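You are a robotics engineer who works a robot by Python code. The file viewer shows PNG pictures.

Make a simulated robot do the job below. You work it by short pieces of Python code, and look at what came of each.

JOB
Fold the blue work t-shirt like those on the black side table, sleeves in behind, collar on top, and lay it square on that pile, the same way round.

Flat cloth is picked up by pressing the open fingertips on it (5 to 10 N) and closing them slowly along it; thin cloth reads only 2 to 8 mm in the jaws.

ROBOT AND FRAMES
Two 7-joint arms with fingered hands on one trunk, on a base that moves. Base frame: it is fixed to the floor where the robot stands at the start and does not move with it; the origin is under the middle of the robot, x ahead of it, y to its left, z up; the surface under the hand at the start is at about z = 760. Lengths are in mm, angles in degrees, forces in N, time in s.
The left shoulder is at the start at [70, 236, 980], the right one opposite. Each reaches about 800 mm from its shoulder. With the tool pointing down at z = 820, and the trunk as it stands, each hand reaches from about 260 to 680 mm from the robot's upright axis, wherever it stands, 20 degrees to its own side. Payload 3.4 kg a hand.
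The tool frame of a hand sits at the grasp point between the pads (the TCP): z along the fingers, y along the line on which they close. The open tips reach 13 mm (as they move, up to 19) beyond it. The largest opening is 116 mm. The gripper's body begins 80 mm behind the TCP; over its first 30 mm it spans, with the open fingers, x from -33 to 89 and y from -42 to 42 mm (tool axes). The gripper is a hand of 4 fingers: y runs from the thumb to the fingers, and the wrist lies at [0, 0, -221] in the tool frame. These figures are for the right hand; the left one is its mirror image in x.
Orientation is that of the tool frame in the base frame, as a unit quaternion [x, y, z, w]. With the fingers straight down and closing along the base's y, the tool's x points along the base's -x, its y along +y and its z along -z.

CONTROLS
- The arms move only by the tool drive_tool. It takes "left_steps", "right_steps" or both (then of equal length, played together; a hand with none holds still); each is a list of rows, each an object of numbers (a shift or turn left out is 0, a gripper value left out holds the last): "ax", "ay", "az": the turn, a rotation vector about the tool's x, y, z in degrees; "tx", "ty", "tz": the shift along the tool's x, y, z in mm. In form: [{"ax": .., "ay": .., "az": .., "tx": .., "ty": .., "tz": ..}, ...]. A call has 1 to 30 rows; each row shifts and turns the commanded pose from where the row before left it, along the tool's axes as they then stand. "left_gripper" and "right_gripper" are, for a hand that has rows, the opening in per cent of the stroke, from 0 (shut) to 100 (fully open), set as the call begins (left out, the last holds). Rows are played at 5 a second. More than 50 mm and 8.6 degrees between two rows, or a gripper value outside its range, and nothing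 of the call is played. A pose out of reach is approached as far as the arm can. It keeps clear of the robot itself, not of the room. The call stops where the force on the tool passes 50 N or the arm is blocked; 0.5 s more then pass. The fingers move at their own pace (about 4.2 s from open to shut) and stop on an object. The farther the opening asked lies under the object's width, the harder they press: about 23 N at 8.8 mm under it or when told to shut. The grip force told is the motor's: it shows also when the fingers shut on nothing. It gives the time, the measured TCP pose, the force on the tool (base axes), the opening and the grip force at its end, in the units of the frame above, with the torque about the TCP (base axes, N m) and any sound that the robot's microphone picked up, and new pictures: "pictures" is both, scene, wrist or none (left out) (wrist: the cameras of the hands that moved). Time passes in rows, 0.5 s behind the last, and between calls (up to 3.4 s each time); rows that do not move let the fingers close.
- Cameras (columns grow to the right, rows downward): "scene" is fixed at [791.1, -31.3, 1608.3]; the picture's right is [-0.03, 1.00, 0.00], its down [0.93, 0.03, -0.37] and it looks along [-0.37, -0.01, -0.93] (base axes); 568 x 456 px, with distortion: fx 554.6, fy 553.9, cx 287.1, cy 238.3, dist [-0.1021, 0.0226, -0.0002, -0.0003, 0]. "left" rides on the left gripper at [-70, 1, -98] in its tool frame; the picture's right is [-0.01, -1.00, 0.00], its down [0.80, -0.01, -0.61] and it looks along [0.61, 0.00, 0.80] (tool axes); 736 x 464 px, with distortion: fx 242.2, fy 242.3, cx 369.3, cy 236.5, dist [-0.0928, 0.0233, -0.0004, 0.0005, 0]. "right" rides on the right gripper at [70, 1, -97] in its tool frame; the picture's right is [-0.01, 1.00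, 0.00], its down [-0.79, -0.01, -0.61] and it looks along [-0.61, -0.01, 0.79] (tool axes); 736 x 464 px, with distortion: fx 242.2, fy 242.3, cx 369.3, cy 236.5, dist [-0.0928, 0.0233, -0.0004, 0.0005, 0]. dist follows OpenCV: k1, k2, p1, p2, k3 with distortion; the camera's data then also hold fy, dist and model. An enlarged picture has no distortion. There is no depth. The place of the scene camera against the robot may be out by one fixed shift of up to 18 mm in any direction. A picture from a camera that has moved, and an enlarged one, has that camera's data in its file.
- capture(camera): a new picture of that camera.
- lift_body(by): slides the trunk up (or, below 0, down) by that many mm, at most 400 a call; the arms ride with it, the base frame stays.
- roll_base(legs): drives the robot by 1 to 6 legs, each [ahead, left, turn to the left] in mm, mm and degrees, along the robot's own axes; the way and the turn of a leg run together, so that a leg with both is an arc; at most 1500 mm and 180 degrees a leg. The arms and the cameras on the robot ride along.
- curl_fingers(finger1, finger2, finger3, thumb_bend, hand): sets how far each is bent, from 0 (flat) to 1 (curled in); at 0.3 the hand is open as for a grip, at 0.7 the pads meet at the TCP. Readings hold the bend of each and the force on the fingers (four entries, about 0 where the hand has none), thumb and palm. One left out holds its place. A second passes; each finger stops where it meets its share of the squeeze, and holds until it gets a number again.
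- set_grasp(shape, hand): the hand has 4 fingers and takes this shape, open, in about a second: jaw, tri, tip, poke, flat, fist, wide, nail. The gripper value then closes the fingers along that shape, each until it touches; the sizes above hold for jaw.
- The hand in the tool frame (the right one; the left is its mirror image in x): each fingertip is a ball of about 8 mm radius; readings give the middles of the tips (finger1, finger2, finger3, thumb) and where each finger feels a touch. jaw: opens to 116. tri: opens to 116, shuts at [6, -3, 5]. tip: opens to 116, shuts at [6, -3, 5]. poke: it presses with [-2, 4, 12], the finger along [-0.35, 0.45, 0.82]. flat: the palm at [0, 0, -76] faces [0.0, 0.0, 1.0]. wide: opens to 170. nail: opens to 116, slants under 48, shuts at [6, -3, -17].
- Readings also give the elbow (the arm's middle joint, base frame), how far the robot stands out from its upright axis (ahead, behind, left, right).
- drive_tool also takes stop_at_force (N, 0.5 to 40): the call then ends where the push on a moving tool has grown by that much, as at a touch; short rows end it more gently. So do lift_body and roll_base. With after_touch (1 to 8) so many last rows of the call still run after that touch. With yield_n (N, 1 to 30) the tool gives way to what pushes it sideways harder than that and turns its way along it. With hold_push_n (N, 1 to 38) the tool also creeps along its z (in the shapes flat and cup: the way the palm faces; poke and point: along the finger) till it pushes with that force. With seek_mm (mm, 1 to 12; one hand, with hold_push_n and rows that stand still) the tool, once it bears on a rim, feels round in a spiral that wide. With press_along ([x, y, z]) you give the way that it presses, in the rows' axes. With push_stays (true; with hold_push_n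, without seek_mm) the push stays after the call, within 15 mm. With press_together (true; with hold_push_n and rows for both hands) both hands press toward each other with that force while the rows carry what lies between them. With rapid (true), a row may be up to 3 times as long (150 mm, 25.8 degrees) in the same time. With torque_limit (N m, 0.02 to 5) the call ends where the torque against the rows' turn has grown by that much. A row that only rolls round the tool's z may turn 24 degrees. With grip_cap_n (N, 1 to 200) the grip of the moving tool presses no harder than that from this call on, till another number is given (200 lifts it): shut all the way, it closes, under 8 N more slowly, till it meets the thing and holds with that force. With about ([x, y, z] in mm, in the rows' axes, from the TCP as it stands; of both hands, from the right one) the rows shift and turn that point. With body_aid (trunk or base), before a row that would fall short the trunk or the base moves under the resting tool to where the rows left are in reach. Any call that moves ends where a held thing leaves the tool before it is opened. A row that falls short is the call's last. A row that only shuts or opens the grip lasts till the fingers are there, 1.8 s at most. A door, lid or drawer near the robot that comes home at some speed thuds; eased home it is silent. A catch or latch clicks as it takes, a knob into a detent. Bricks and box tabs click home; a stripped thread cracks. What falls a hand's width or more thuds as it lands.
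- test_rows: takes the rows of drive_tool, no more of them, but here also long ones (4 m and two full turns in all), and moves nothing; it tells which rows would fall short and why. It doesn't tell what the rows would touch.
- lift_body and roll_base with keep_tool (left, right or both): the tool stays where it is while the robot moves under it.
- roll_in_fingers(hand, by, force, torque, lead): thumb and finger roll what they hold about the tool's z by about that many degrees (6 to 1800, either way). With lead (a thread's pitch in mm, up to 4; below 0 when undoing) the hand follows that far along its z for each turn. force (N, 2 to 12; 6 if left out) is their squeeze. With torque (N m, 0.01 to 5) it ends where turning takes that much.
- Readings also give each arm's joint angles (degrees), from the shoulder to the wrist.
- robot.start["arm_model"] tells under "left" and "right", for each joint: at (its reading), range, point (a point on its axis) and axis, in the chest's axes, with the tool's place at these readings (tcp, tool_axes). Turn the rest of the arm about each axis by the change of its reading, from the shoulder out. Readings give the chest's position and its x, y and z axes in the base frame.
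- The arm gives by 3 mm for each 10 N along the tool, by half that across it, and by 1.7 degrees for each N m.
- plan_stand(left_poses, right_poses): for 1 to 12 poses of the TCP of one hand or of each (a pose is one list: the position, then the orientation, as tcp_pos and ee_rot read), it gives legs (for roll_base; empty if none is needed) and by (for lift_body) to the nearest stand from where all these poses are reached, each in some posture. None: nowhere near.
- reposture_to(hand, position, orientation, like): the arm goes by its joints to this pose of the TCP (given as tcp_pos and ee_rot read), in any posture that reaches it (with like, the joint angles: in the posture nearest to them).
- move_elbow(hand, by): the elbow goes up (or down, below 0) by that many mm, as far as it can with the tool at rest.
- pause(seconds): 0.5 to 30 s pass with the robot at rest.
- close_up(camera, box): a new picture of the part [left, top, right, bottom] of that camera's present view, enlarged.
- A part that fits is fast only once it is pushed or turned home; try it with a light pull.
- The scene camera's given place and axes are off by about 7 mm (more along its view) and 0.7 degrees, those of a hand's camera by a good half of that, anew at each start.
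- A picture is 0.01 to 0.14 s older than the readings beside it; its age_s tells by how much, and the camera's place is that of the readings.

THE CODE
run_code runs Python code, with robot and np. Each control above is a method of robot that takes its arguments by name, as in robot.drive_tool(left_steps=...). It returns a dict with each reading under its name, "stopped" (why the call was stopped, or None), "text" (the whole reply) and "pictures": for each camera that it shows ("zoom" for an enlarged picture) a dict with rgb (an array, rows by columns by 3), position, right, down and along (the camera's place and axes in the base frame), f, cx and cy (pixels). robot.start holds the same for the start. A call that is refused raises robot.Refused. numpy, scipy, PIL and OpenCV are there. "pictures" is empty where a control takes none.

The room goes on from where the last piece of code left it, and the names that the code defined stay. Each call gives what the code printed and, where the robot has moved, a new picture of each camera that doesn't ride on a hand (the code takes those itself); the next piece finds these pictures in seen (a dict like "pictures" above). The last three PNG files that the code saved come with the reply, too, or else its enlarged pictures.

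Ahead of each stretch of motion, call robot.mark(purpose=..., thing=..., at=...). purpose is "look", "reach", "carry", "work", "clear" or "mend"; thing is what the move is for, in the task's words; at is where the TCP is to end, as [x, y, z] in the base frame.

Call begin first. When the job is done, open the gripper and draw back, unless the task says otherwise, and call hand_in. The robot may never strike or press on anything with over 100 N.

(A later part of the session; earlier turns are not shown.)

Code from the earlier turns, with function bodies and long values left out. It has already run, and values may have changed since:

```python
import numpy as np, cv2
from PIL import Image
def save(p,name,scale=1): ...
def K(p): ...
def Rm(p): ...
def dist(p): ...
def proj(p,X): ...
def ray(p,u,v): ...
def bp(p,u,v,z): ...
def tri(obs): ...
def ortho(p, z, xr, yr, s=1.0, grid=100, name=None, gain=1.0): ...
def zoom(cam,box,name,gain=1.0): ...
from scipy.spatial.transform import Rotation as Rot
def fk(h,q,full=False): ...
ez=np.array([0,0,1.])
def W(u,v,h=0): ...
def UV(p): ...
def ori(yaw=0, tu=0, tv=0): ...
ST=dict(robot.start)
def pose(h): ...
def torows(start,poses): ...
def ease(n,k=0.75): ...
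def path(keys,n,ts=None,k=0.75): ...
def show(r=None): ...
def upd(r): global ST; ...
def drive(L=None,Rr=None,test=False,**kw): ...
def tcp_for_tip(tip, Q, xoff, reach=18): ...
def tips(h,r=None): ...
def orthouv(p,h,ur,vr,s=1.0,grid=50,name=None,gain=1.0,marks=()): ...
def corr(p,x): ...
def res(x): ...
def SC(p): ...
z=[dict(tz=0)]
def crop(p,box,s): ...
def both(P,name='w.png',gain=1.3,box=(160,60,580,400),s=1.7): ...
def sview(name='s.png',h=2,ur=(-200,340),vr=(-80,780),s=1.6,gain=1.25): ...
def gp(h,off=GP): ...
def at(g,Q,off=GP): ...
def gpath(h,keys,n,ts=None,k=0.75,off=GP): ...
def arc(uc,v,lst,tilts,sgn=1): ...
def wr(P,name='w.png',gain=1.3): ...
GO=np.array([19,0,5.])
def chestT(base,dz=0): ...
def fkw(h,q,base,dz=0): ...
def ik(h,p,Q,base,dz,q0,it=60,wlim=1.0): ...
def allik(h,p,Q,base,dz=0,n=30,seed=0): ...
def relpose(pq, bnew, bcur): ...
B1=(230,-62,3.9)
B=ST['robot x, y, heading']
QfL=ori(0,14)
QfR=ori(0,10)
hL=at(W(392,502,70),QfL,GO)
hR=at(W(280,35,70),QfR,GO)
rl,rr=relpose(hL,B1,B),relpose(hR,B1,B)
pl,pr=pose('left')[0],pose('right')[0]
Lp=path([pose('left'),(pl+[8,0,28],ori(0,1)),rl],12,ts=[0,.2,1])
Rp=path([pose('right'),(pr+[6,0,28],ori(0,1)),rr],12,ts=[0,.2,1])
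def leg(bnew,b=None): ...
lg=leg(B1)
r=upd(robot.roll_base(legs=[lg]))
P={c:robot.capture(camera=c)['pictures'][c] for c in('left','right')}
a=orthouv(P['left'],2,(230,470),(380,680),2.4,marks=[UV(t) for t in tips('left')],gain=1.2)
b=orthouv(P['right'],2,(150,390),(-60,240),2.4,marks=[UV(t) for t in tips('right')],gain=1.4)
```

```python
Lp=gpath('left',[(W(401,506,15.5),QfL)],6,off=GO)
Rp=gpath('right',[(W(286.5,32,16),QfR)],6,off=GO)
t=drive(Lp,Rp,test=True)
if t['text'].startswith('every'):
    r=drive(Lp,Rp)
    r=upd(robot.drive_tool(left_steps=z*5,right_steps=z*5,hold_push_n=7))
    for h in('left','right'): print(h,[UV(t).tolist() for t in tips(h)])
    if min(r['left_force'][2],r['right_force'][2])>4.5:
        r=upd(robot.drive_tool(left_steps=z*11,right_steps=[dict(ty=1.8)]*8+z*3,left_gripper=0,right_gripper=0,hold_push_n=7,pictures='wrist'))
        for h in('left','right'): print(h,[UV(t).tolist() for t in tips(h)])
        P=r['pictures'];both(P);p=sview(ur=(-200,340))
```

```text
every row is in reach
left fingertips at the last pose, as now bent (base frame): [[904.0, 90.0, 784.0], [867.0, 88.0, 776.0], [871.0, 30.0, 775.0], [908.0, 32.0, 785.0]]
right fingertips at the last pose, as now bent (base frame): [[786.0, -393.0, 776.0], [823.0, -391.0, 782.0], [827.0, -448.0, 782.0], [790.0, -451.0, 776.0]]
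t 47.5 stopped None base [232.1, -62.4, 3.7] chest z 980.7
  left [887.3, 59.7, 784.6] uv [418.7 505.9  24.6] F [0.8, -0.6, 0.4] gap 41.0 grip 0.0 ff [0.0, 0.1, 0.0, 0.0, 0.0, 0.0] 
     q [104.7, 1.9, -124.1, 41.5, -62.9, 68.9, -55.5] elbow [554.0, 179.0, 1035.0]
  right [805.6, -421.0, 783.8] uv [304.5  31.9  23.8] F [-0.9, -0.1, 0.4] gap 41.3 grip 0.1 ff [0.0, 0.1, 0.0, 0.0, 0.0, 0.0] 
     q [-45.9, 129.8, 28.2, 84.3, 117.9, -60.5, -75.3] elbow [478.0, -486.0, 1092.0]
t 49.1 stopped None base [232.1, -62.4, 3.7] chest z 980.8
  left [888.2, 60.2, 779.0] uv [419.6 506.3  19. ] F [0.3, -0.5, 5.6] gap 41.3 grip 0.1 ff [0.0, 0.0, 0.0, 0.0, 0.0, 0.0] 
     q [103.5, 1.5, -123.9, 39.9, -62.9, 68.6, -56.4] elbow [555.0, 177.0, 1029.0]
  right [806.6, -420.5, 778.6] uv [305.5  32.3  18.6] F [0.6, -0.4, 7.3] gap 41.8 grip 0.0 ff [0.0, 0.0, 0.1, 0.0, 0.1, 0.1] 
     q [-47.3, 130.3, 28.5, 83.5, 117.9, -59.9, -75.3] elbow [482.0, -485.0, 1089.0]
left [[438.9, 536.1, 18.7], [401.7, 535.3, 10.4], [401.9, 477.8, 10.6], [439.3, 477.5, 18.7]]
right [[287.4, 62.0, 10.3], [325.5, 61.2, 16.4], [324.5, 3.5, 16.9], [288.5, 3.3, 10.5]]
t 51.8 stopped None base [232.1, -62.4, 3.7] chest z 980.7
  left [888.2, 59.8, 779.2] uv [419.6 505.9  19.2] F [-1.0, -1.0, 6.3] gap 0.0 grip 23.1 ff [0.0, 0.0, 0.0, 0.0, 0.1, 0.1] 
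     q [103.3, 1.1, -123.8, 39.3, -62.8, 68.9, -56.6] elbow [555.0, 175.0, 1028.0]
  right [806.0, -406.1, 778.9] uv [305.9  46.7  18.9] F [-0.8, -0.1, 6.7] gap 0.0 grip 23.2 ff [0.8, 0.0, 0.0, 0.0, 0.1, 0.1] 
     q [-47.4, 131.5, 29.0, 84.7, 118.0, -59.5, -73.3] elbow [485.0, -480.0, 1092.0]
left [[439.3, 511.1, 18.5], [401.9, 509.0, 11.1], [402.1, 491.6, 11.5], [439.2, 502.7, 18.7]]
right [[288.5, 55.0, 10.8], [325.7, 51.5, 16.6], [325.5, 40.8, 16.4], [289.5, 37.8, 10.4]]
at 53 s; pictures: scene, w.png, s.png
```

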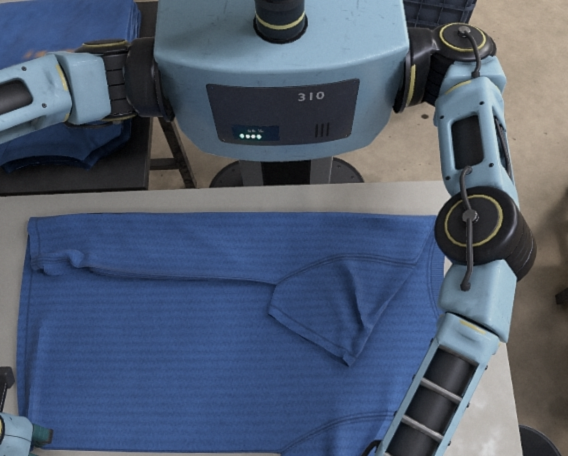

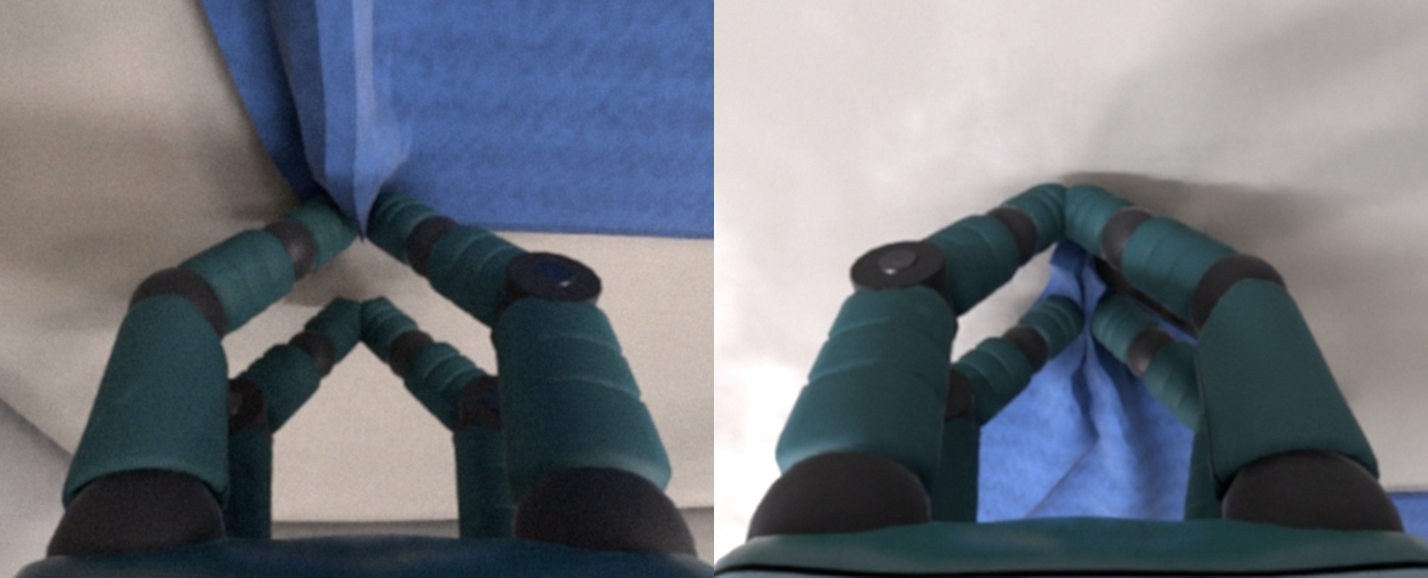

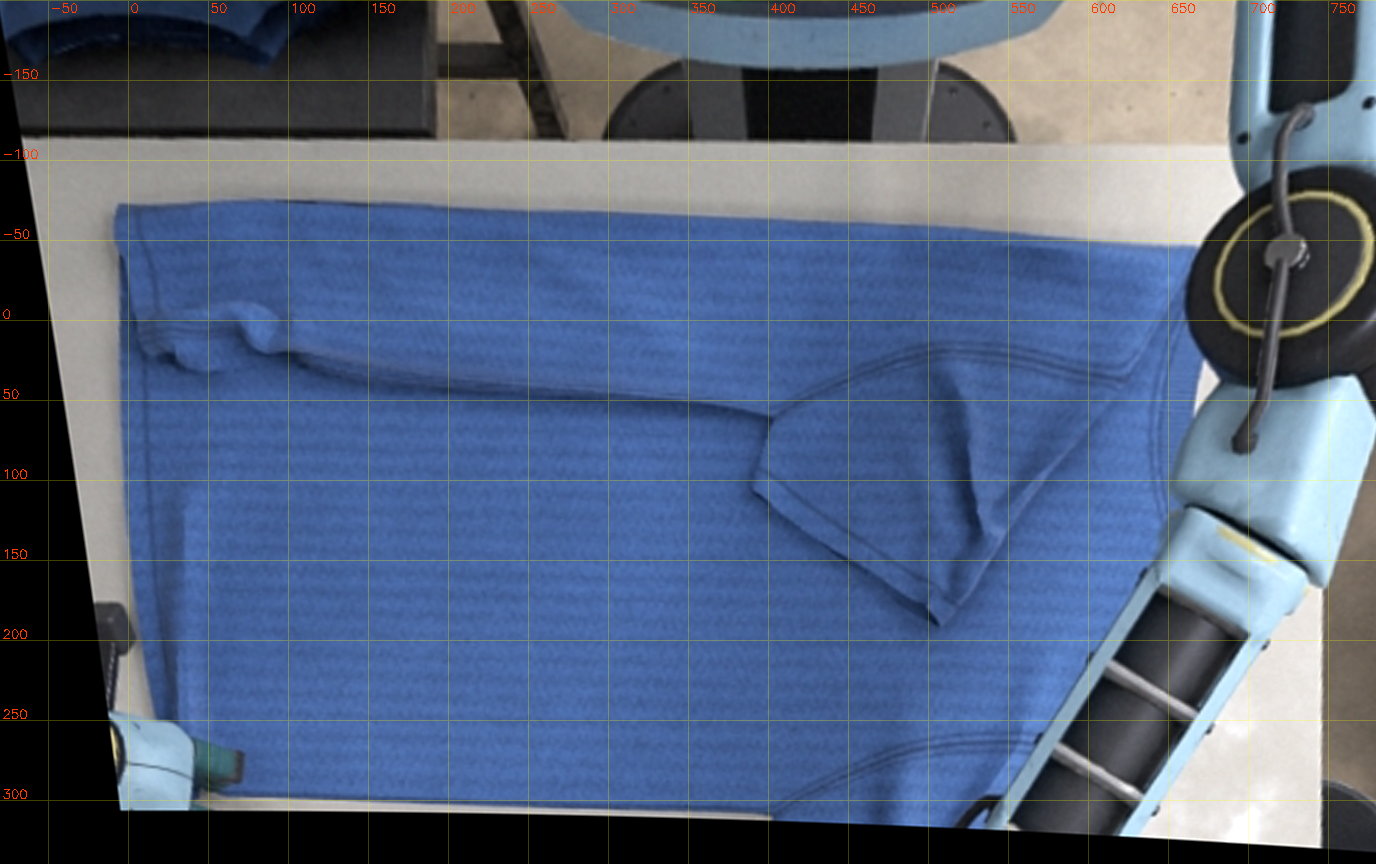

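```python
gl,gr=UV(gp('left',GO)),UV(gp('right',GO));print(gl,gr)
KL=arc(245,505,[(30,153),(65,148),(100,146),(135,146),(158,150)],[16,20,24,28,30])
KR=arc(221,46,[(32,68),(66,67),(98,66),(126,67),(146,70)],[14,21,29,37,42])
ts=[0,.19,.41,.63,.85,1]
Lp=gpath('left',KL,26,ts=ts,off=GO);Rp=gpath('right',KR,26,ts=ts,off=GO)
print([round(np.linalg.norm(a[0]+a[1].apply(GO)-b[0]-b[1].apply(GO))) for a,b in zip(Lp,Rp)],np.linalg.norm(gp('left',GO)-gp('right',GO)))
print(UV(KL[-1][0]),UV(KR[-1][0]))
t=drive(Lp,Rp,test=True)
if t['text'].startswith('every'):
    robot.mark(purpose='work',thing='blue work t-shirt: fold the far side and sleeve in',at=[float(x) for x in Lp[-1][0].round()])
    r=drive(Lp,Rp,pictures='wrist');P=r['pictures'];wr(P);p=sview(ur=(-200,340))
```

```text
[402.3 505.9   9.8] [288.   46.7  10.7]
[473, 473, 473, 472, 472, 472, 471, 471, 470, 469, 469, 468, 467, 467, 466, 465, 465, 464, 464, 463, 463, 463, 463, 463, 463, 463] 473.2271244608302
[105.9 505.   59.2] [163.   46.   42.1]
every row is in reach
left fingertips at the last pose, as now bent (base frame): [[608.0, 46.0, 833.0], [575.0, 41.0, 815.0], [576.0, 24.0, 815.0], [608.0, 37.0, 834.0]]
right fingertips at the last pose, as now bent (base frame): [[663.0, -409.0, 799.0], [692.0, -410.0, 824.0], [693.0, -420.0, 824.0], [665.0, -425.0, 799.0]]
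t 61.3 stopped None base [232.1, -62.4, 3.7] chest z 981.1
  left [589.3, 39.3, 829.3] uv [120.  505.8  69.3] F [1.8, -0.4, 1.0] gap 0.0 grip 22.8 ff [0.0, 0.0, 0.1, 0.0, 0.0, 0.0] 
     q [147.8, 25.3, -124.1, 142.2, -90.7, 57.8, 19.8] elbow [429.0, 281.0, 1191.0]
  right [674.1, -415.9, 815.3] uv [173.6  45.9  55.3] F [-0.1, 0.3, 0.0] gap 0.0 grip 23.0 ff [0.0, 0.0, 0.0, 0.0, 0.0, 0.0] 
     q [36.7, 122.9, -48.0, 141.2, 68.9, -31.8, -40.9] elbow [268.0, -540.0, 1098.0]
at 63 s; pictures: scene, w.png, s.png
```

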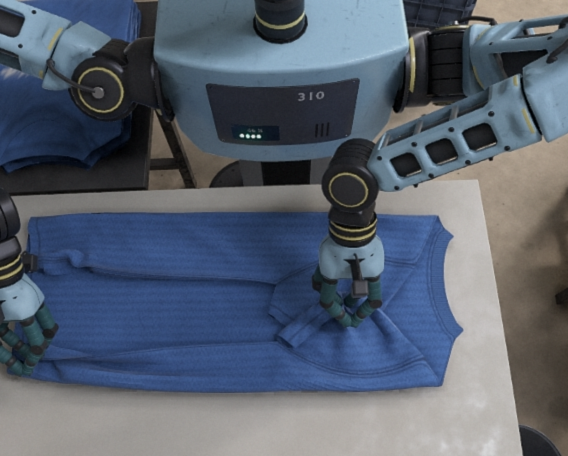

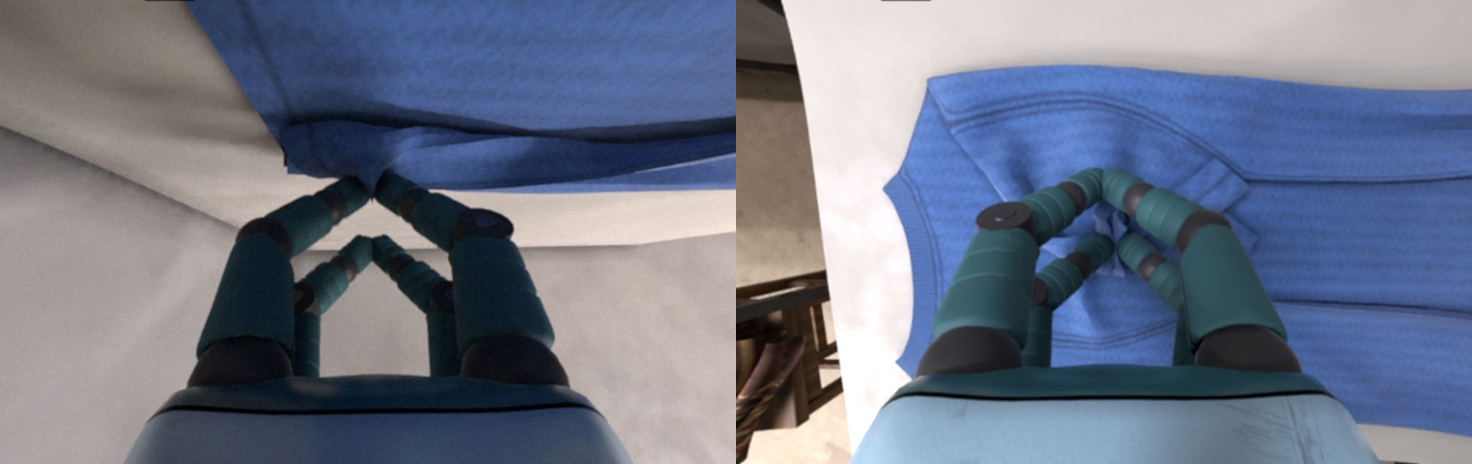

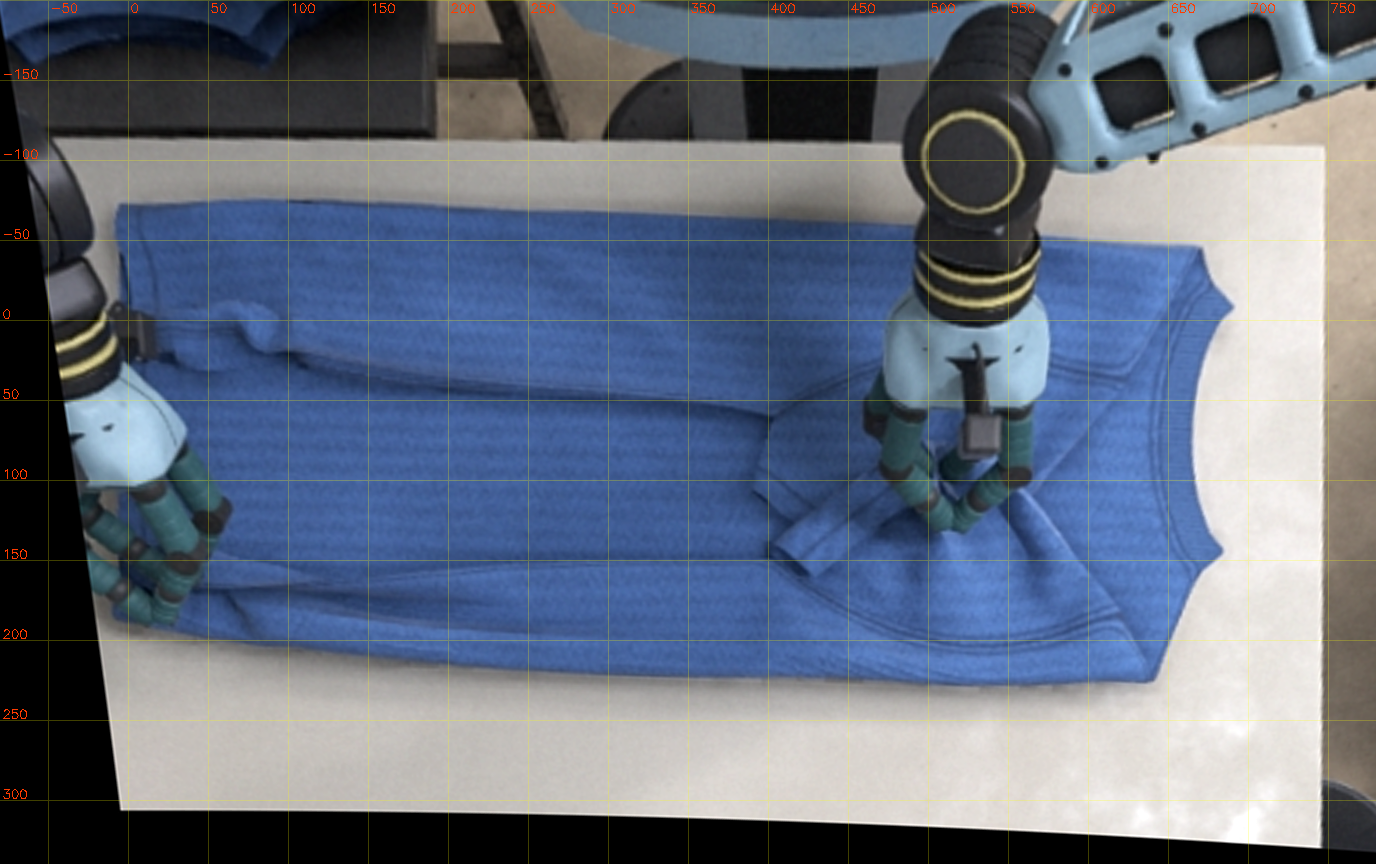

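```python
gl,gr=UV(gp('left',GO)),UV(gp('right',GO));print(gl,gr)
Lp=gpath('left',[(W(88,505,23),ori(0,28))],7,off=GO)
Rp=gpath('right',[(W(160,45,19),ori(0,38))],7,off=GO)
t=drive(Lp,Rp,test=True)
if t['text'].startswith('every'):
    r=drive(Lp,Rp)
    p=sview('s0.png',ur=(-200,340))
    robot.mark(purpose='clear',thing='blue work t-shirt: let go of the far side',at=[float(x) for x in pose('left')[0].round()])
    Lp=gpath('left',[(W(88,505,23),ori(0,28))],11,k=0,off=GO)
    Rp=gpath('right',[(W(160,29,19),ori(0,38))],9,k=0,off=GO);Rp+=[Rp[-1]]*2
    r=drive(Lp,Rp,left_gripper=42,right_gripper=40,pictures='wrist');P=r['pictures']
    both(P,box=(130,40,610,400),s=1.5)
    p=sview(ur=(-200,340))
```

```text
[106.1 505.8  55.4] [162.8  45.9  38.9]
every row is in reach
left fingertips at the last pose, as now bent (base frame): [[591.0, 44.0, 799.0], [557.0, 39.0, 783.0], [558.0, 22.0, 783.0], [591.0, 35.0, 800.0]]
right fingertips at the last pose, as now bent (base frame): [[660.0, -410.0, 779.0], [691.0, -411.0, 802.0], [692.0, -421.0, 802.0], [662.0, -426.0, 779.0]]
t 69.2 stopped None base [232.1, -62.4, 3.7] chest z 981.1
  left [572.5, 36.1, 796.1] uv [103.  503.8  36.1] F [1.9, -0.3, 1.4] gap 0.0 grip 23.5 ff [0.0, 0.1, 0.0, 0.1, 0.0, 0.0] 
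     q [143.8, 22.0, -125.5, 144.1, -95.7, 56.1, 26.7] elbow [447.0, 267.0, 1183.0]
  right [672.4, -416.6, 794.8] uv [171.9  45.3  34.8] F [-0.5, 0.6, 1.2] gap 0.0 grip 22.9 ff [0.0, 0.0, 0.0, 0.0, 0.0, 0.0] 
     q [33.6, 120.1, -47.2, 139.5, 69.3, -34.1, -42.1] elbow [281.0, -545.0, 1091.0]
t 72.6 stopped None base [232.1, -62.4, 3.7] chest z 981.1
  left [572.9, 36.8, 796.0] uv [103.4 504.4  36. ] F [1.4, -0.6, 0.5] gap 48.2 grip 0.1 ff [0.0, 0.0, 0.0, 0.1, 0.0, 0.2] 
     q [143.7, 21.7, -125.4, 143.9, -95.3, 56.4, 26.2] elbow [448.0, 266.0, 1183.0]
  right [673.7, -433.4, 794.9] uv [172.   28.5  34.9] F [-0.4, 0.5, 0.1] gap 46.1 grip 0.0 ff [0.0, 0.0, 0.0, 0.0, 0.1, 0.1] 
     q [33.2, 121.8, -48.0, 137.0, 74.5, -31.6, -48.0] elbow [278.0, -542.0, 1097.0]
at 73 s; pictures: scene, s0.png, w.png, s.png
```

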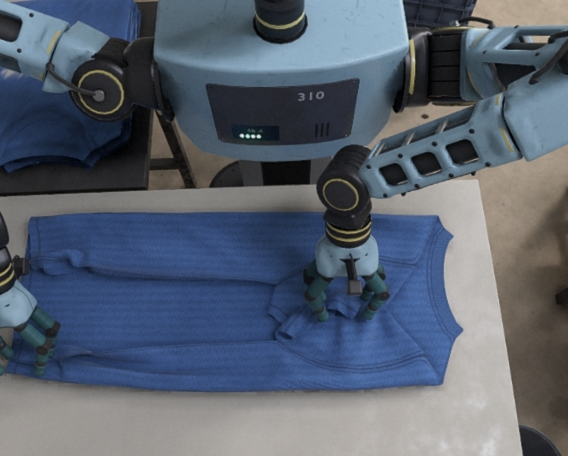

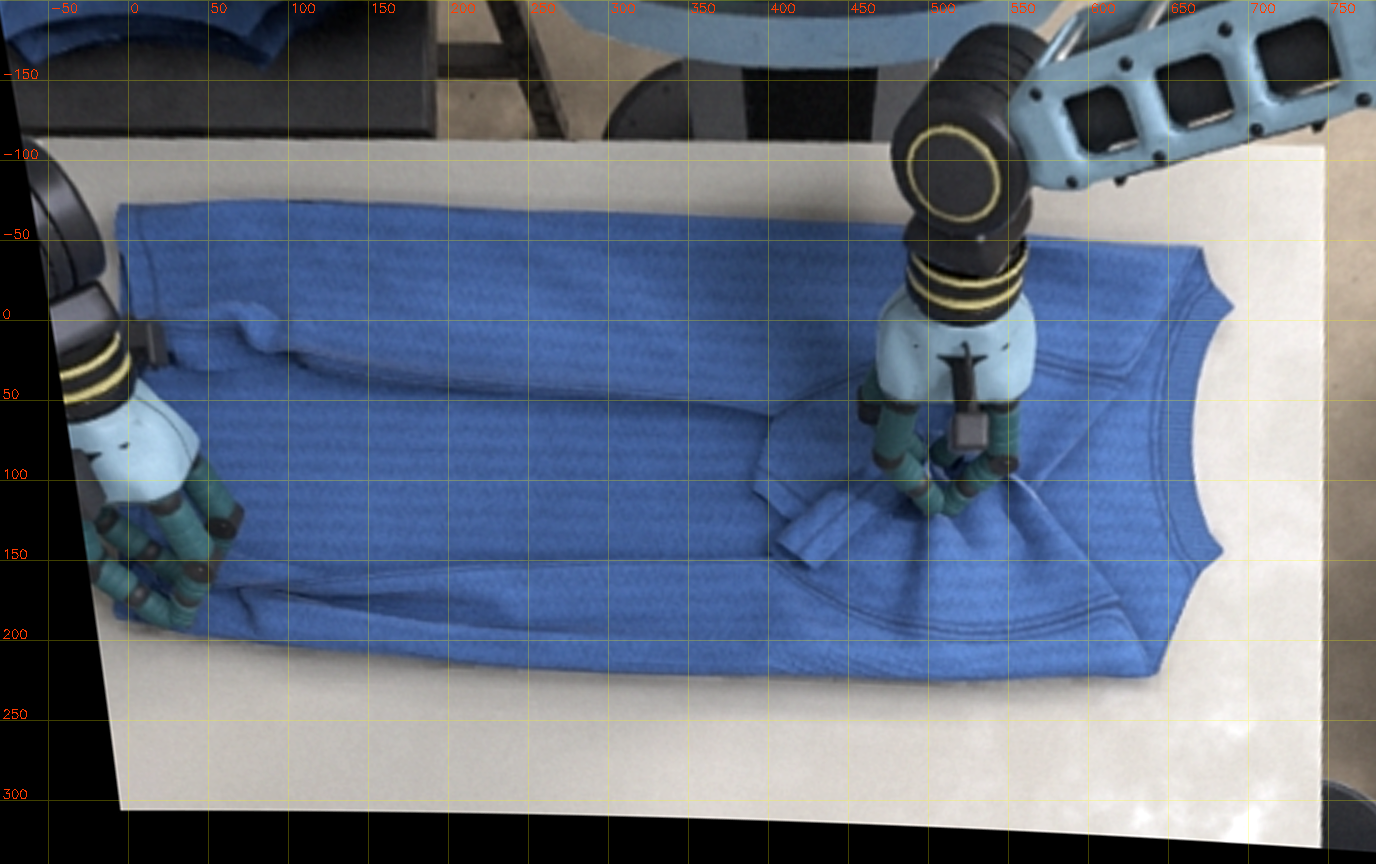

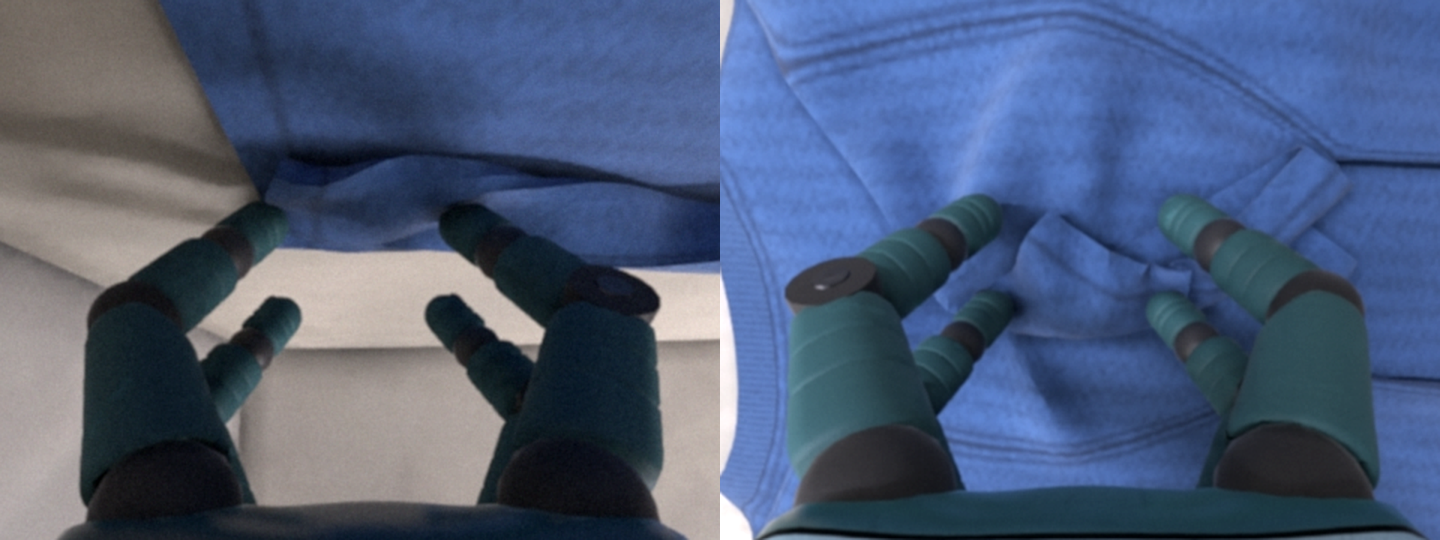

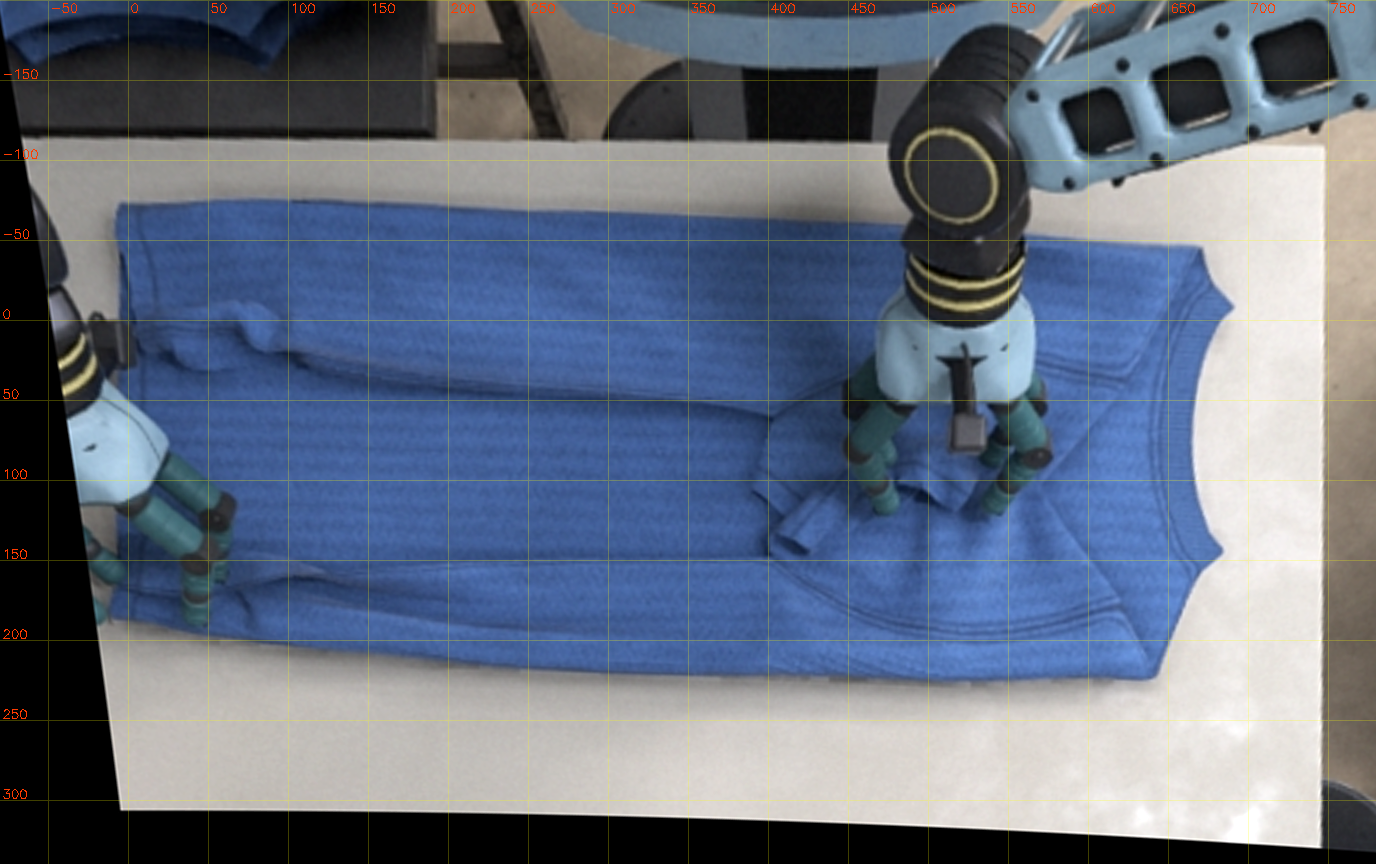

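```python
def segd(a,b,c,d):
    t=np.linspace(0,1,14)[:,None];A=a+(b-a)*t;C=c+(d-c)*t
    return np.min(np.linalg.norm(A[:,None]-C[None],axis=2))
def caps(h,q,base,dz):
    P_,R_,pts,_=fkw(h,q,base,dz);sx=-1 if h=='left' else 1
    return [(pts[1],pts[3],55),(pts[3],pts[5],48),(pts[5],P_+R_.apply([0,0,-90]),50),(P_+R_.apply([0,0,-90]),P_,38),(P_+R_.apply([0,0,-125]),P_+R_.apply([78*sx,0,-100]),15),(P_+R_.apply([0,0,-110]),P_+R_.apply([-55*sx,0,-105]),12)]
def clear(ql,qr,base,dz):
    cl,cr=caps('left',ql,base,dz),caps('right',qr,base,dz)
    aa=min(segd(a[0],a[1],b[0],b[1])-a[2]-b[2] for a in cl for b in cr)
    wall=min(min(UV(c[0])[1],UV(c[1])[1])-c[2]+153 for c in cl+cr)
    c0,Cr=chestT(base,dz);ch=1e9
    for c in cl[1:]+cr[1:]:
        X=Cr.inv().apply(c[0]+(c[1]-c[0])*np.linspace(0,1,10)[:,None]-c0)
        d=np.maximum(np.abs(X-[0,0,-45])-[135,170,125],0);ch=min(ch,np.min(np.linalg.norm(d,axis=1))-c[2])
    return round(aa),round(wall),round(ch)
def chk(nm,Lq,Rq,base,dz=0,ql=None,qr=None):
    ql,el,pl_=ik('left',Lq[0],Lq[1],base,dz,ql if ql is not None else [105,20,-105,80,-75,85,0],it=80)
    qr,er,pr_=ik('right',Rq[0],Rq[1],base,dz,qr if qr is not None else [100,40,-98,100,90,-92,20],it=80)
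    print(nm,'L',ql.round().astype(int),round(el),'R',qr.round().astype(int),round(er),'arms/wall/chest',clear(ql,qr,base,dz))
    return ql,qr
GLh=np.array([-19,0,5.]);GRh=np.array([19,0,5.])
print(ori(-90,0,-35).apply(GLh),ori(-90,0,-10).apply(GRh),ori(-90,0,-35).apply([19,0,5]))
```

```text
[  1.25364226 -18.38908818   6.80219207] [-1.21360407 17.80178676 -8.22335414] [ -0.86352258  12.66660625 -14.99371251]
at 73 s; pictures: none, as the robot has not moved
```

```python
def G(u,v,h,Q,off=GO): return at(W(u,v,h),Q,off)
B2=(185,-40,-30);B3=(155,55,-8)
ql,qr=chk('pinch',G(150,8,14,ori(-90,0,-36)),G(-35,8,14,ori(-90,0,-10)),B2)
ql,qr=chk('closed',G(134,8,14,ori(-90,0,-36)),G(-19,8,14,ori(-90,0,-10)),B2,0,ql,qr)
ql,qr=chk('v200',G(142,200,195,ori(-90,0,-48)),G(-11,200,195,ori(-90,0,-14)),B2,0,ql,qr)
ql,qr=chk('apex B2',G(150,360,235,ori(-90,0,-55)),G(-3,360,235,ori(-90,0,-14)),B2,0,ql,qr)
ql,qr=chk('apex B3',G(150,360,235,ori(-90,0,-55)),G(-3,360,235,ori(-90,0,-14)),B3,0,ql,qr)
ql,qr=chk('v480',G(155,480,195,ori(-90,0,-58)),G(2,480,195,ori(-90,0,-14)),B3,0,ql,qr)
ql,qr=chk('end',G(160,605,35,ori(-90,0,-60)),G(7,605,35,ori(-90,0,-10)),B3,0,ql,qr)
ql,qr=chk('brush',G(176,660,28,ori(-90,0,-45)),G(-9,660,28,ori(-90,0,5)),B3,0,ql,qr)
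Z0=np.zeros(3)
ql,qr=chk('mid',G(176,500,100,ori(-45,0,-15),Z0),G(-20,500,100,ori(-135,0,0),Z0),B3,0,ql,qr)
ql,qr=chk('foldend',G(176,345,20,ori(0,0,0),Z0),G(-24,345,20,ori(-180,0,0),Z0),B3,0,ql,qr)
for B5 in [(60,-10,-55),(30,-10,-50),(60,-20,-65)]:
  for dz in (0,150,300):
    print(B5,dz)
    a_,b_=chk(' start',G(-130,118,400,ori(90,20,0),Z0),G(-130,-82,400,ori(-90,20,-10),Z0),B5,dz,[130,10,-110,90,-80,90,-60],[100,30,-95,60,90,-100,-20])
    a_,b_=chk(' mid',G(-380,118,250,ori(90,20,0),Z0),G(-380,-82,250,ori(-90,20,-10),Z0),B5,dz,a_,b_)
    a_,b_=chk(' end',G(-495,118,80,ori(90,20,0),Z0),G(-495,-82,80,ori(-90,20,-10),Z0),B5,dz,a_,b_)
```

```text
pinch L [ 87  -2 -88  51 -92  54 -93] 0 R [ 99  55 -97 110  86 -92  21] 0 arms/wall/chest (90, 45, 158)
closed L [ 87  -2 -88  55 -94  54 -89] 0 R [ 99  52 -97 106  86 -92  20] 0 arms/wall/chest (59, 48, 159)
v200 L [ 99  46 -75 110 -86  61 -77] 0 R [ 131   24  -96  104  119 -102   43] 0 arms/wall/chest (63, 138, 147)
apex B2 L [ 89  82 -55 128 -63  61 -95] 0 R [ 135   -3  -86   85  128 -106   57] 0 arms/wall/chest (67, 250, 93)
apex B3 L [  96   25  -69   91  -74   59 -100] 0 R [ 138   35  -97  108  127 -110   61] 0 arms/wall/chest (67, 240, 153)
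v480 L [  80   49  -58  109  -70   60 -110] 0 R [ 131   13  -92  101  127 -103   74] 0 arms/wall/chest (69, 327, 132)
end L [  20   58  -17  115  -72   65 -140] 0 R [109 -10 -96  93 108 -90  88] 0 arms/wall/chest (74, 403, 109)
brush L [  33   67  -28  112  -73   73 -138] 0 R [101  -8 -91  97 100 -81  93] 0 arms/wall/chest (102, 403, 92)
mid L [104  33 -91  94 -73  81 -61] 0 R [117  18 -93 118 116 -83 130] 0 arms/wall/chest (76, 298, 108)
foldend L [ 95 -16 -95  40 -82  89 -23] 0 R [104  53 -99 136  97 -85 160] 0 arms/wall/chest (40, 168, 121)
(60, -10, -55) 0
 start L [ 139  -23 -102    8  -76  115 -172] 156 R [ 121   -6  -69   26   73 -109  -42] 97 arms/wall/chest (-37, 68, 88)
 mid L [ 131  -23  -93   14  -63  115 -172] 279 R [118  59 -84  92 105 -97 -23] 0 arms/wall/chest (122, 22, 90)
 end L [ 101  -23  -88   46  -84  115 -172] 280 R [ 80  91 -69 114  99 -78 -37] 0 arms/wall/chest (148, 22, 120)
(60, -10, -55) 150
 start L [ 123   -6  -97   47  -71  115 -172] 123 R [111   6 -79  38  93 -92 -26] 0 arms/wall/chest (-9, 22, 124)
 mid L [ 104  -23  -86   49  -82  115 -172] 152 R [ 90  69 -75 108  93 -82 -21] 0 arms/wall/chest (46, 22, 117)
 end L [  81  -23 -101   47  -95  103 -172] 291 R [ 53  90 -68 113  88 -54 -39] 0 arms/wall/chest (140, 22, 122)
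(60, -10, -55) 300
 start L [ 101    6  -89   77  -88  115 -172] 61 R [ 94  19 -81  64  84 -80 -15] 0 arms/wall/chest (18, 22, 165)
 mid L [  84  -23  -99   52  -94  105 -172] 157 R [ 63  70 -70 109  77 -65 -22] 0 arms/wall/chest (38, 22, 123)
 end L [  68   -8 -102   24  -98   96 -170] 530 R [ 30  75 -64  96  77 -38 -42] 0 arms/wall/chest (340, 22, 129)
(30, -10, -50) 0
 start L [ 138  -23 -101   11  -81  115 -172] 137 R [ 129  -11  -69   17   72 -106  -37] 98 arms/wall/chest (-68, 110, 89)
 mid L [ 120  -23 -106    2  -76  115 -172] 425 R [118  62 -84  93 104 -98 -20] 0 arms/wall/chest (203, 22, 101)
 end L [ 101  -23  -88   43  -84  115 -172] 306 R [ 79  96 -68 117  99 -77 -34] 0 arms/wall/chest (169, 22, 120)
(30, -10, -50) 150
 start L [ 119  -23 -109    3  -76  115 -172] 190 R [111   8 -79  36  91 -93 -25] 0 arms/wall/chest (0, 22, 102)
 mid L [ 105  -23  -87   45  -81  115 -172] 175 R [ 89  73 -74 110  92 -82 -18] 0 arms/wall/chest (66, 22, 117)
 end L [  81  -23 -100   41  -95  104 -172] 327 R [ 52  94 -69 116  88 -51 -34] 0 arms/wall/chest (172, 22, 121)
(30, -10, -50) 300
 start L [ 102   -3  -93   60  -87  115 -172] 77 R [ 94  21 -81  63  83 -80 -14] 0 arms/wall/chest (2, 22, 152)
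 mid L [  84  -23  -99   48  -94  105 -172] 182 R [ 61  73 -70 111  77 -64 -18] 0 arms/wall/chest (56, 22, 123)
 end L [ 44 -23 -85  51  27 -97 -49] 192 R [ 29  78 -65  99  75 -35 -35] 0 arms/wall/chest (144, 22, 54)
(60, -20, -65) 0
 start L [ 143   -1 -105   37  -67  115 -172] 160 R [ 142  -23  -79    5  102 -115  -78] 212 arms/wall/chest (-57, 166, 89)
 mid L [ 127  -23  -83   41  -67  115 -172] 96 R [115  44 -83  83 106 -94 -26] 0 arms/wall/chest (4, 22, 92)
 end L [ 102  -23  -87   50  -83  114 -172] 186 R [ 86  73 -74 108  96 -80 -35] 0 arms/wall/chest (64, 22, 120)
(60, -20, -65) 150
 start L [ 122   18  -89   77  -71  115 -172] 104 R [105  -6 -66  19  79 -94 -26] 127 arms/wall/chest (75, -31, 142)
 mid L [ 100  -17  -83   76  -88  115 -172] 29 R [ 92  52 -78 100  92 -81 -22] 0 arms/wall/chest (40, 22, 110)
 end L [  81  -23 -101   53  -96  102 -172] 189 R [ 58  72 -69 107  82 -62 -38] 0 arms/wall/chest (58, 22, 122)
(60, -20, -65) 300
 start L [ 101   26  -88   99  -87  115 -172] 49 R [ 95  -2 -79  44  84 -79 -24] 0 arms/wall/chest (26, 22, 157)
 mid L [  93  -19 -104   77  -90   96 -172] 24 R [ 68  52 -74 101  75 -69 -24] 0 arms/wall/chest (39, 22, 111)
 end L [  67  -23 -115   49 -101   89 -172] 197 R [ 38  59 -65  90  71 -48 -44] 0 arms/wall/chest (92, 22, 103)
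at 73 s; pictures: none, as the robot has not moved
```

```python
for B5 in [(60,-10,-55),(30,-10,-45),(80,-20,-65),(40,-20,-55)]:
  for dz in (100,220):
    print(B5,dz)
    a_,b_=chk(' start',G(-130,118,400,ori(90,20,0),Z0),G(-130,-82,400,ori(-90,20,-15),Z0),B5,dz,[120,30,-100,100,-80,90,130],[100,30,-95,60,90,-100,-20])
    a_,b_=chk(' mid',G(-380,118,250,ori(90,20,0),Z0),G(-380,-82,250,ori(-90,20,-15),Z0),B5,dz,a_,b_)
    a_,b_=chk(' end',G(-495,118,80,ori(90,20,0),Z0),G(-495,-82,80,ori(-90,20,-15),Z0),B5,dz,a_,b_)
```

```text
(60, -10, -55) 100
 start L [ 141    1 -109   62  -57  109  111] 0 R [117   0 -77  27  89 -95 -32] 0 arms/wall/chest (26, 31, 128)
 mid L [128 -23 -97  57 -60 103 142] 69 R [ 99  69 -77 109  93 -85 -20] 0 arms/wall/chest (46, 31, 92)
 end L [ 90 -23 -97  59 -96 102 152] 207 R [ 61  94 -69 119  87 -57 -36] 0 arms/wall/chest (113, 31, 125)
(60, -10, -55) 220
 start L [ 131    8 -110   83  -64   97  124] 0 R [104  16 -82  61  87 -84 -16] 0 arms/wall/chest (26, 31, 142)
 mid L [105 -23 -99  65 -80  99 152] 68 R [ 76  72 -73 115  80 -72 -19] 0 arms/wall/chest (34, 31, 118)
 end L [  66  -23  -98   62 -121  100  149] 170 R [ 39  86 -67 111  74 -41 -33] 0 arms/wall/chest (116, 31, 103)
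(30, -10, -45) 100
 start L [ 135  -12 -105   42  -63  111   98] 0 R [118  15 -84  43  92 -95 -22] 0 arms/wall/chest (26, 31, 110)
 mid L [128 -23 -94  53 -63 102 135] 116 R [ 97  81 -73 115  92 -88 -17] 0 arms/wall/chest (83, 31, 92)
 end L [ 90 -23 -96  60 -99 100 143] 244 R [ 60 109 -74 125  89 -50 -33] 0 arms/wall/chest (155, 31, 125)
(30, -10, -45) 220
 start L [ 126   -3 -106   69  -68   97  114] 0 R [105  29 -84  69  87 -85 -11] 0 arms/wall/chest (26, 31, 127)
 mid L [103 -23 -96  62 -86 100 144] 117 R [ 72  86 -70 121  81 -70 -15] 0 arms/wall/chest (64, 31, 120)
 end L [  64  -23  -98   52 -125   97  137] 260 R [ 35  99 -71 116  73 -31 -24] 0 arms/wall/chest (161, 31, 99)
(80, -20, -65) 100
 start L [ 146   15 -112   78  -54  110  122] 0 R [114  -7 -67  19  82 -95 -31] 77 arms/wall/chest (71, -4, 129)
 mid L [ 134  -23 -104   67  -49   98  149] 1 R [100  56 -79 103  93 -83 -23] 0 arms/wall/chest (26, 31, 90)
 end L [ 91 -23 -97  67 -92 103 165] 124 R [ 64  79 -69 114  83 -63 -37] 0 arms/wall/chest (70, 31, 122)
(80, -20, -65) 220
 start L [ 136   21 -112   98  -62   97  135] 0 R [104   2 -80  51  88 -83 -22] 0 arms/wall/chest (26, 31, 154)
 mid L [ 115  -23 -106   74  -66   91  160] 6 R [ 80  59 -76 109  80 -73 -22] 0 arms/wall/chest (25, 31, 107)
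 end L [  64  -23  -97   63 -120  103  159] 121 R [ 45  72 -67 106  72 -49 -38] 0 arms/wall/chest (82, 31, 99)
(40, -20, -55) 100
 start L [ 141    5 -110   66  -58  109  110] 0 R [117  -8 -71  16  82 -95 -35] 3 arms/wall/chest (25, 33, 125)
 mid L [131 -23 -99  63 -57 100 143] 28 R [ 99  65 -77 109  92 -85 -17] 0 arms/wall/chest (34, 31, 91)
 end L [ 90 -23 -97  61 -95 102 155] 179 R [ 61  92 -69 121  83 -58 -31] 0 arms/wall/chest (89, 31, 125)
(40, -20, -55) 220
 start L [ 131   12 -110   86  -66   97  124] 0 R [104  12 -82  56  86 -84 -16] 0 arms/wall/chest (26, 31, 150)
 mid L [ 109  -23 -101   71  -76   95  153] 30 R [ 77  69 -74 115  78 -73 -15] 0 arms/wall/chest (29, 31, 113)
 end L [  65  -23  -98   64 -121  101  151] 145 R [ 40  84 -68 113  70 -43 -28] 0 arms/wall/chest (97, 31, 102)
at 73 s; pictures: none, as the robot has not moved
```

```python
B=ST['robot x, y, heading']
Lp=gpath('left',[(W(56,504,23),ori(0,19)),(W(26,504,24),ori(0,10)),(W(12,498,50),ori(0,4)),(W(30,470,100),ori(-6,6,-4))],15,ts=[0,.27,.52,.76,1],k=0.3,off=GO)
Rp=gpath('right',[(W(137,29,18.5),ori(0,31)),(W(116,29,19),ori(0,25)),(W(104,34,48),ori(0,18)),(W(108,55,100),ori(0,10))],15,ts=[0,.27,.52,.76,1],k=0.3,off=GO)
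print([UV(a+b.apply(GO))[2].item() for a,b in Lp]);print([UV(a+b.apply(GO))[2].item() for a,b in Rp])
hL=G(150,0,75,ori(-90,0,-36));rl=relpose(hL,B2,B);print(UV(rl[0]))
rr=(W(135,130,135),ori(0,4))
print('right at B2',UV(relpose(rr,B,B2)[0]))
Lp2=path([Lp[-1],rl],13,k=0.5);Rp2=path([Rp[-1],rr],13,k=0.5)
t=drive(Lp+Lp2,Rp+Rp2,test=True)
```

```text
[23.0, 23.3, 23.4, 23.2, 22.6, 21.9, 22.2, 25.0, 30.8, 39.6, 50.6, 63.2, 76.2, 88.7, 100.0]
[19.4, 19.5, 19.4, 18.9, 17.9, 16.8, 17.0, 20.1, 26.8, 36.6, 48.7, 62.0, 75.5, 88.3, 100.0]
[380.6 283.9  90.2]
right at B2 [-139.7   -4.2  135. ]
every row is in reach
left fingertips at the last pose, as now bent (base frame): [[898.0, -159.0, 859.0], [881.0, -134.0, 837.0], [829.0, -175.0, 836.0], [848.0, -198.0, 859.0]]
right fingertips at the last pose, as now bent (base frame): [[610.0, -303.0, 889.0], [648.0, -302.0, 891.0], [652.0, -364.0, 892.0], [614.0, -366.0, 888.0]]
at 73 s; pictures: scene
```

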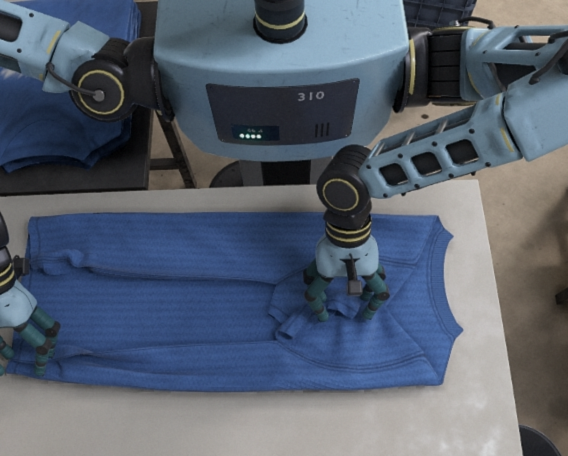

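```python
def floor_(pp,hmin,off=GO):
    out=[]
    for a,b in pp:
        h_=UV(a+b.apply(off))[2];out.append((a+ez*max(0,hmin-h_),b))
    return out
Lp=floor_(Lp,23);Rp=floor_(Rp,18.5)
robot.mark(purpose='clear',thing='blue work t-shirt: brush the far flap flat and draw back',at=[float(x) for x in Lp[-1][0].round()])
r=drive(Lp,Rp,left_gripper=40,right_gripper=36,pictures='wrist');P=r['pictures'];wr(P);p=sview(ur=(-200,340))
```

```text
t 74.8 stopped stopped in row 10 (right hand): the held thing left the tool; the commanded pose is now the measured one base [232.1, -62.4, 3.7] chest z 980.9
  left [503.6, 32.0, 798.3] uv [ 34.  504.4  38.3] F [0.9, 0.3, -0.3] gap 46.3 grip 0.0 ff [0.0, 0.1, 0.0, 0.0, 0.0, 0.1] 
     q [139.8, 29.3, -118.6, 142.9, -69.8, 59.3, 8.6] elbow [449.0, 299.0, 1164.0]
  right [626.9, -435.1, 798.7] uv [125.2  30.   38.7] F [-0.7, 0.4, 0.0] gap 39.8 grip 0.1 ff [0.0, 0.0, 0.0, 0.1, 0.0, 0.0] 
     q [32.9, 124.7, -41.2, 136.1, 98.1, -47.5, -62.9] elbow [272.0, -534.0, 1111.0]
at 75 s; pictures: scene, w.png, s.png
```

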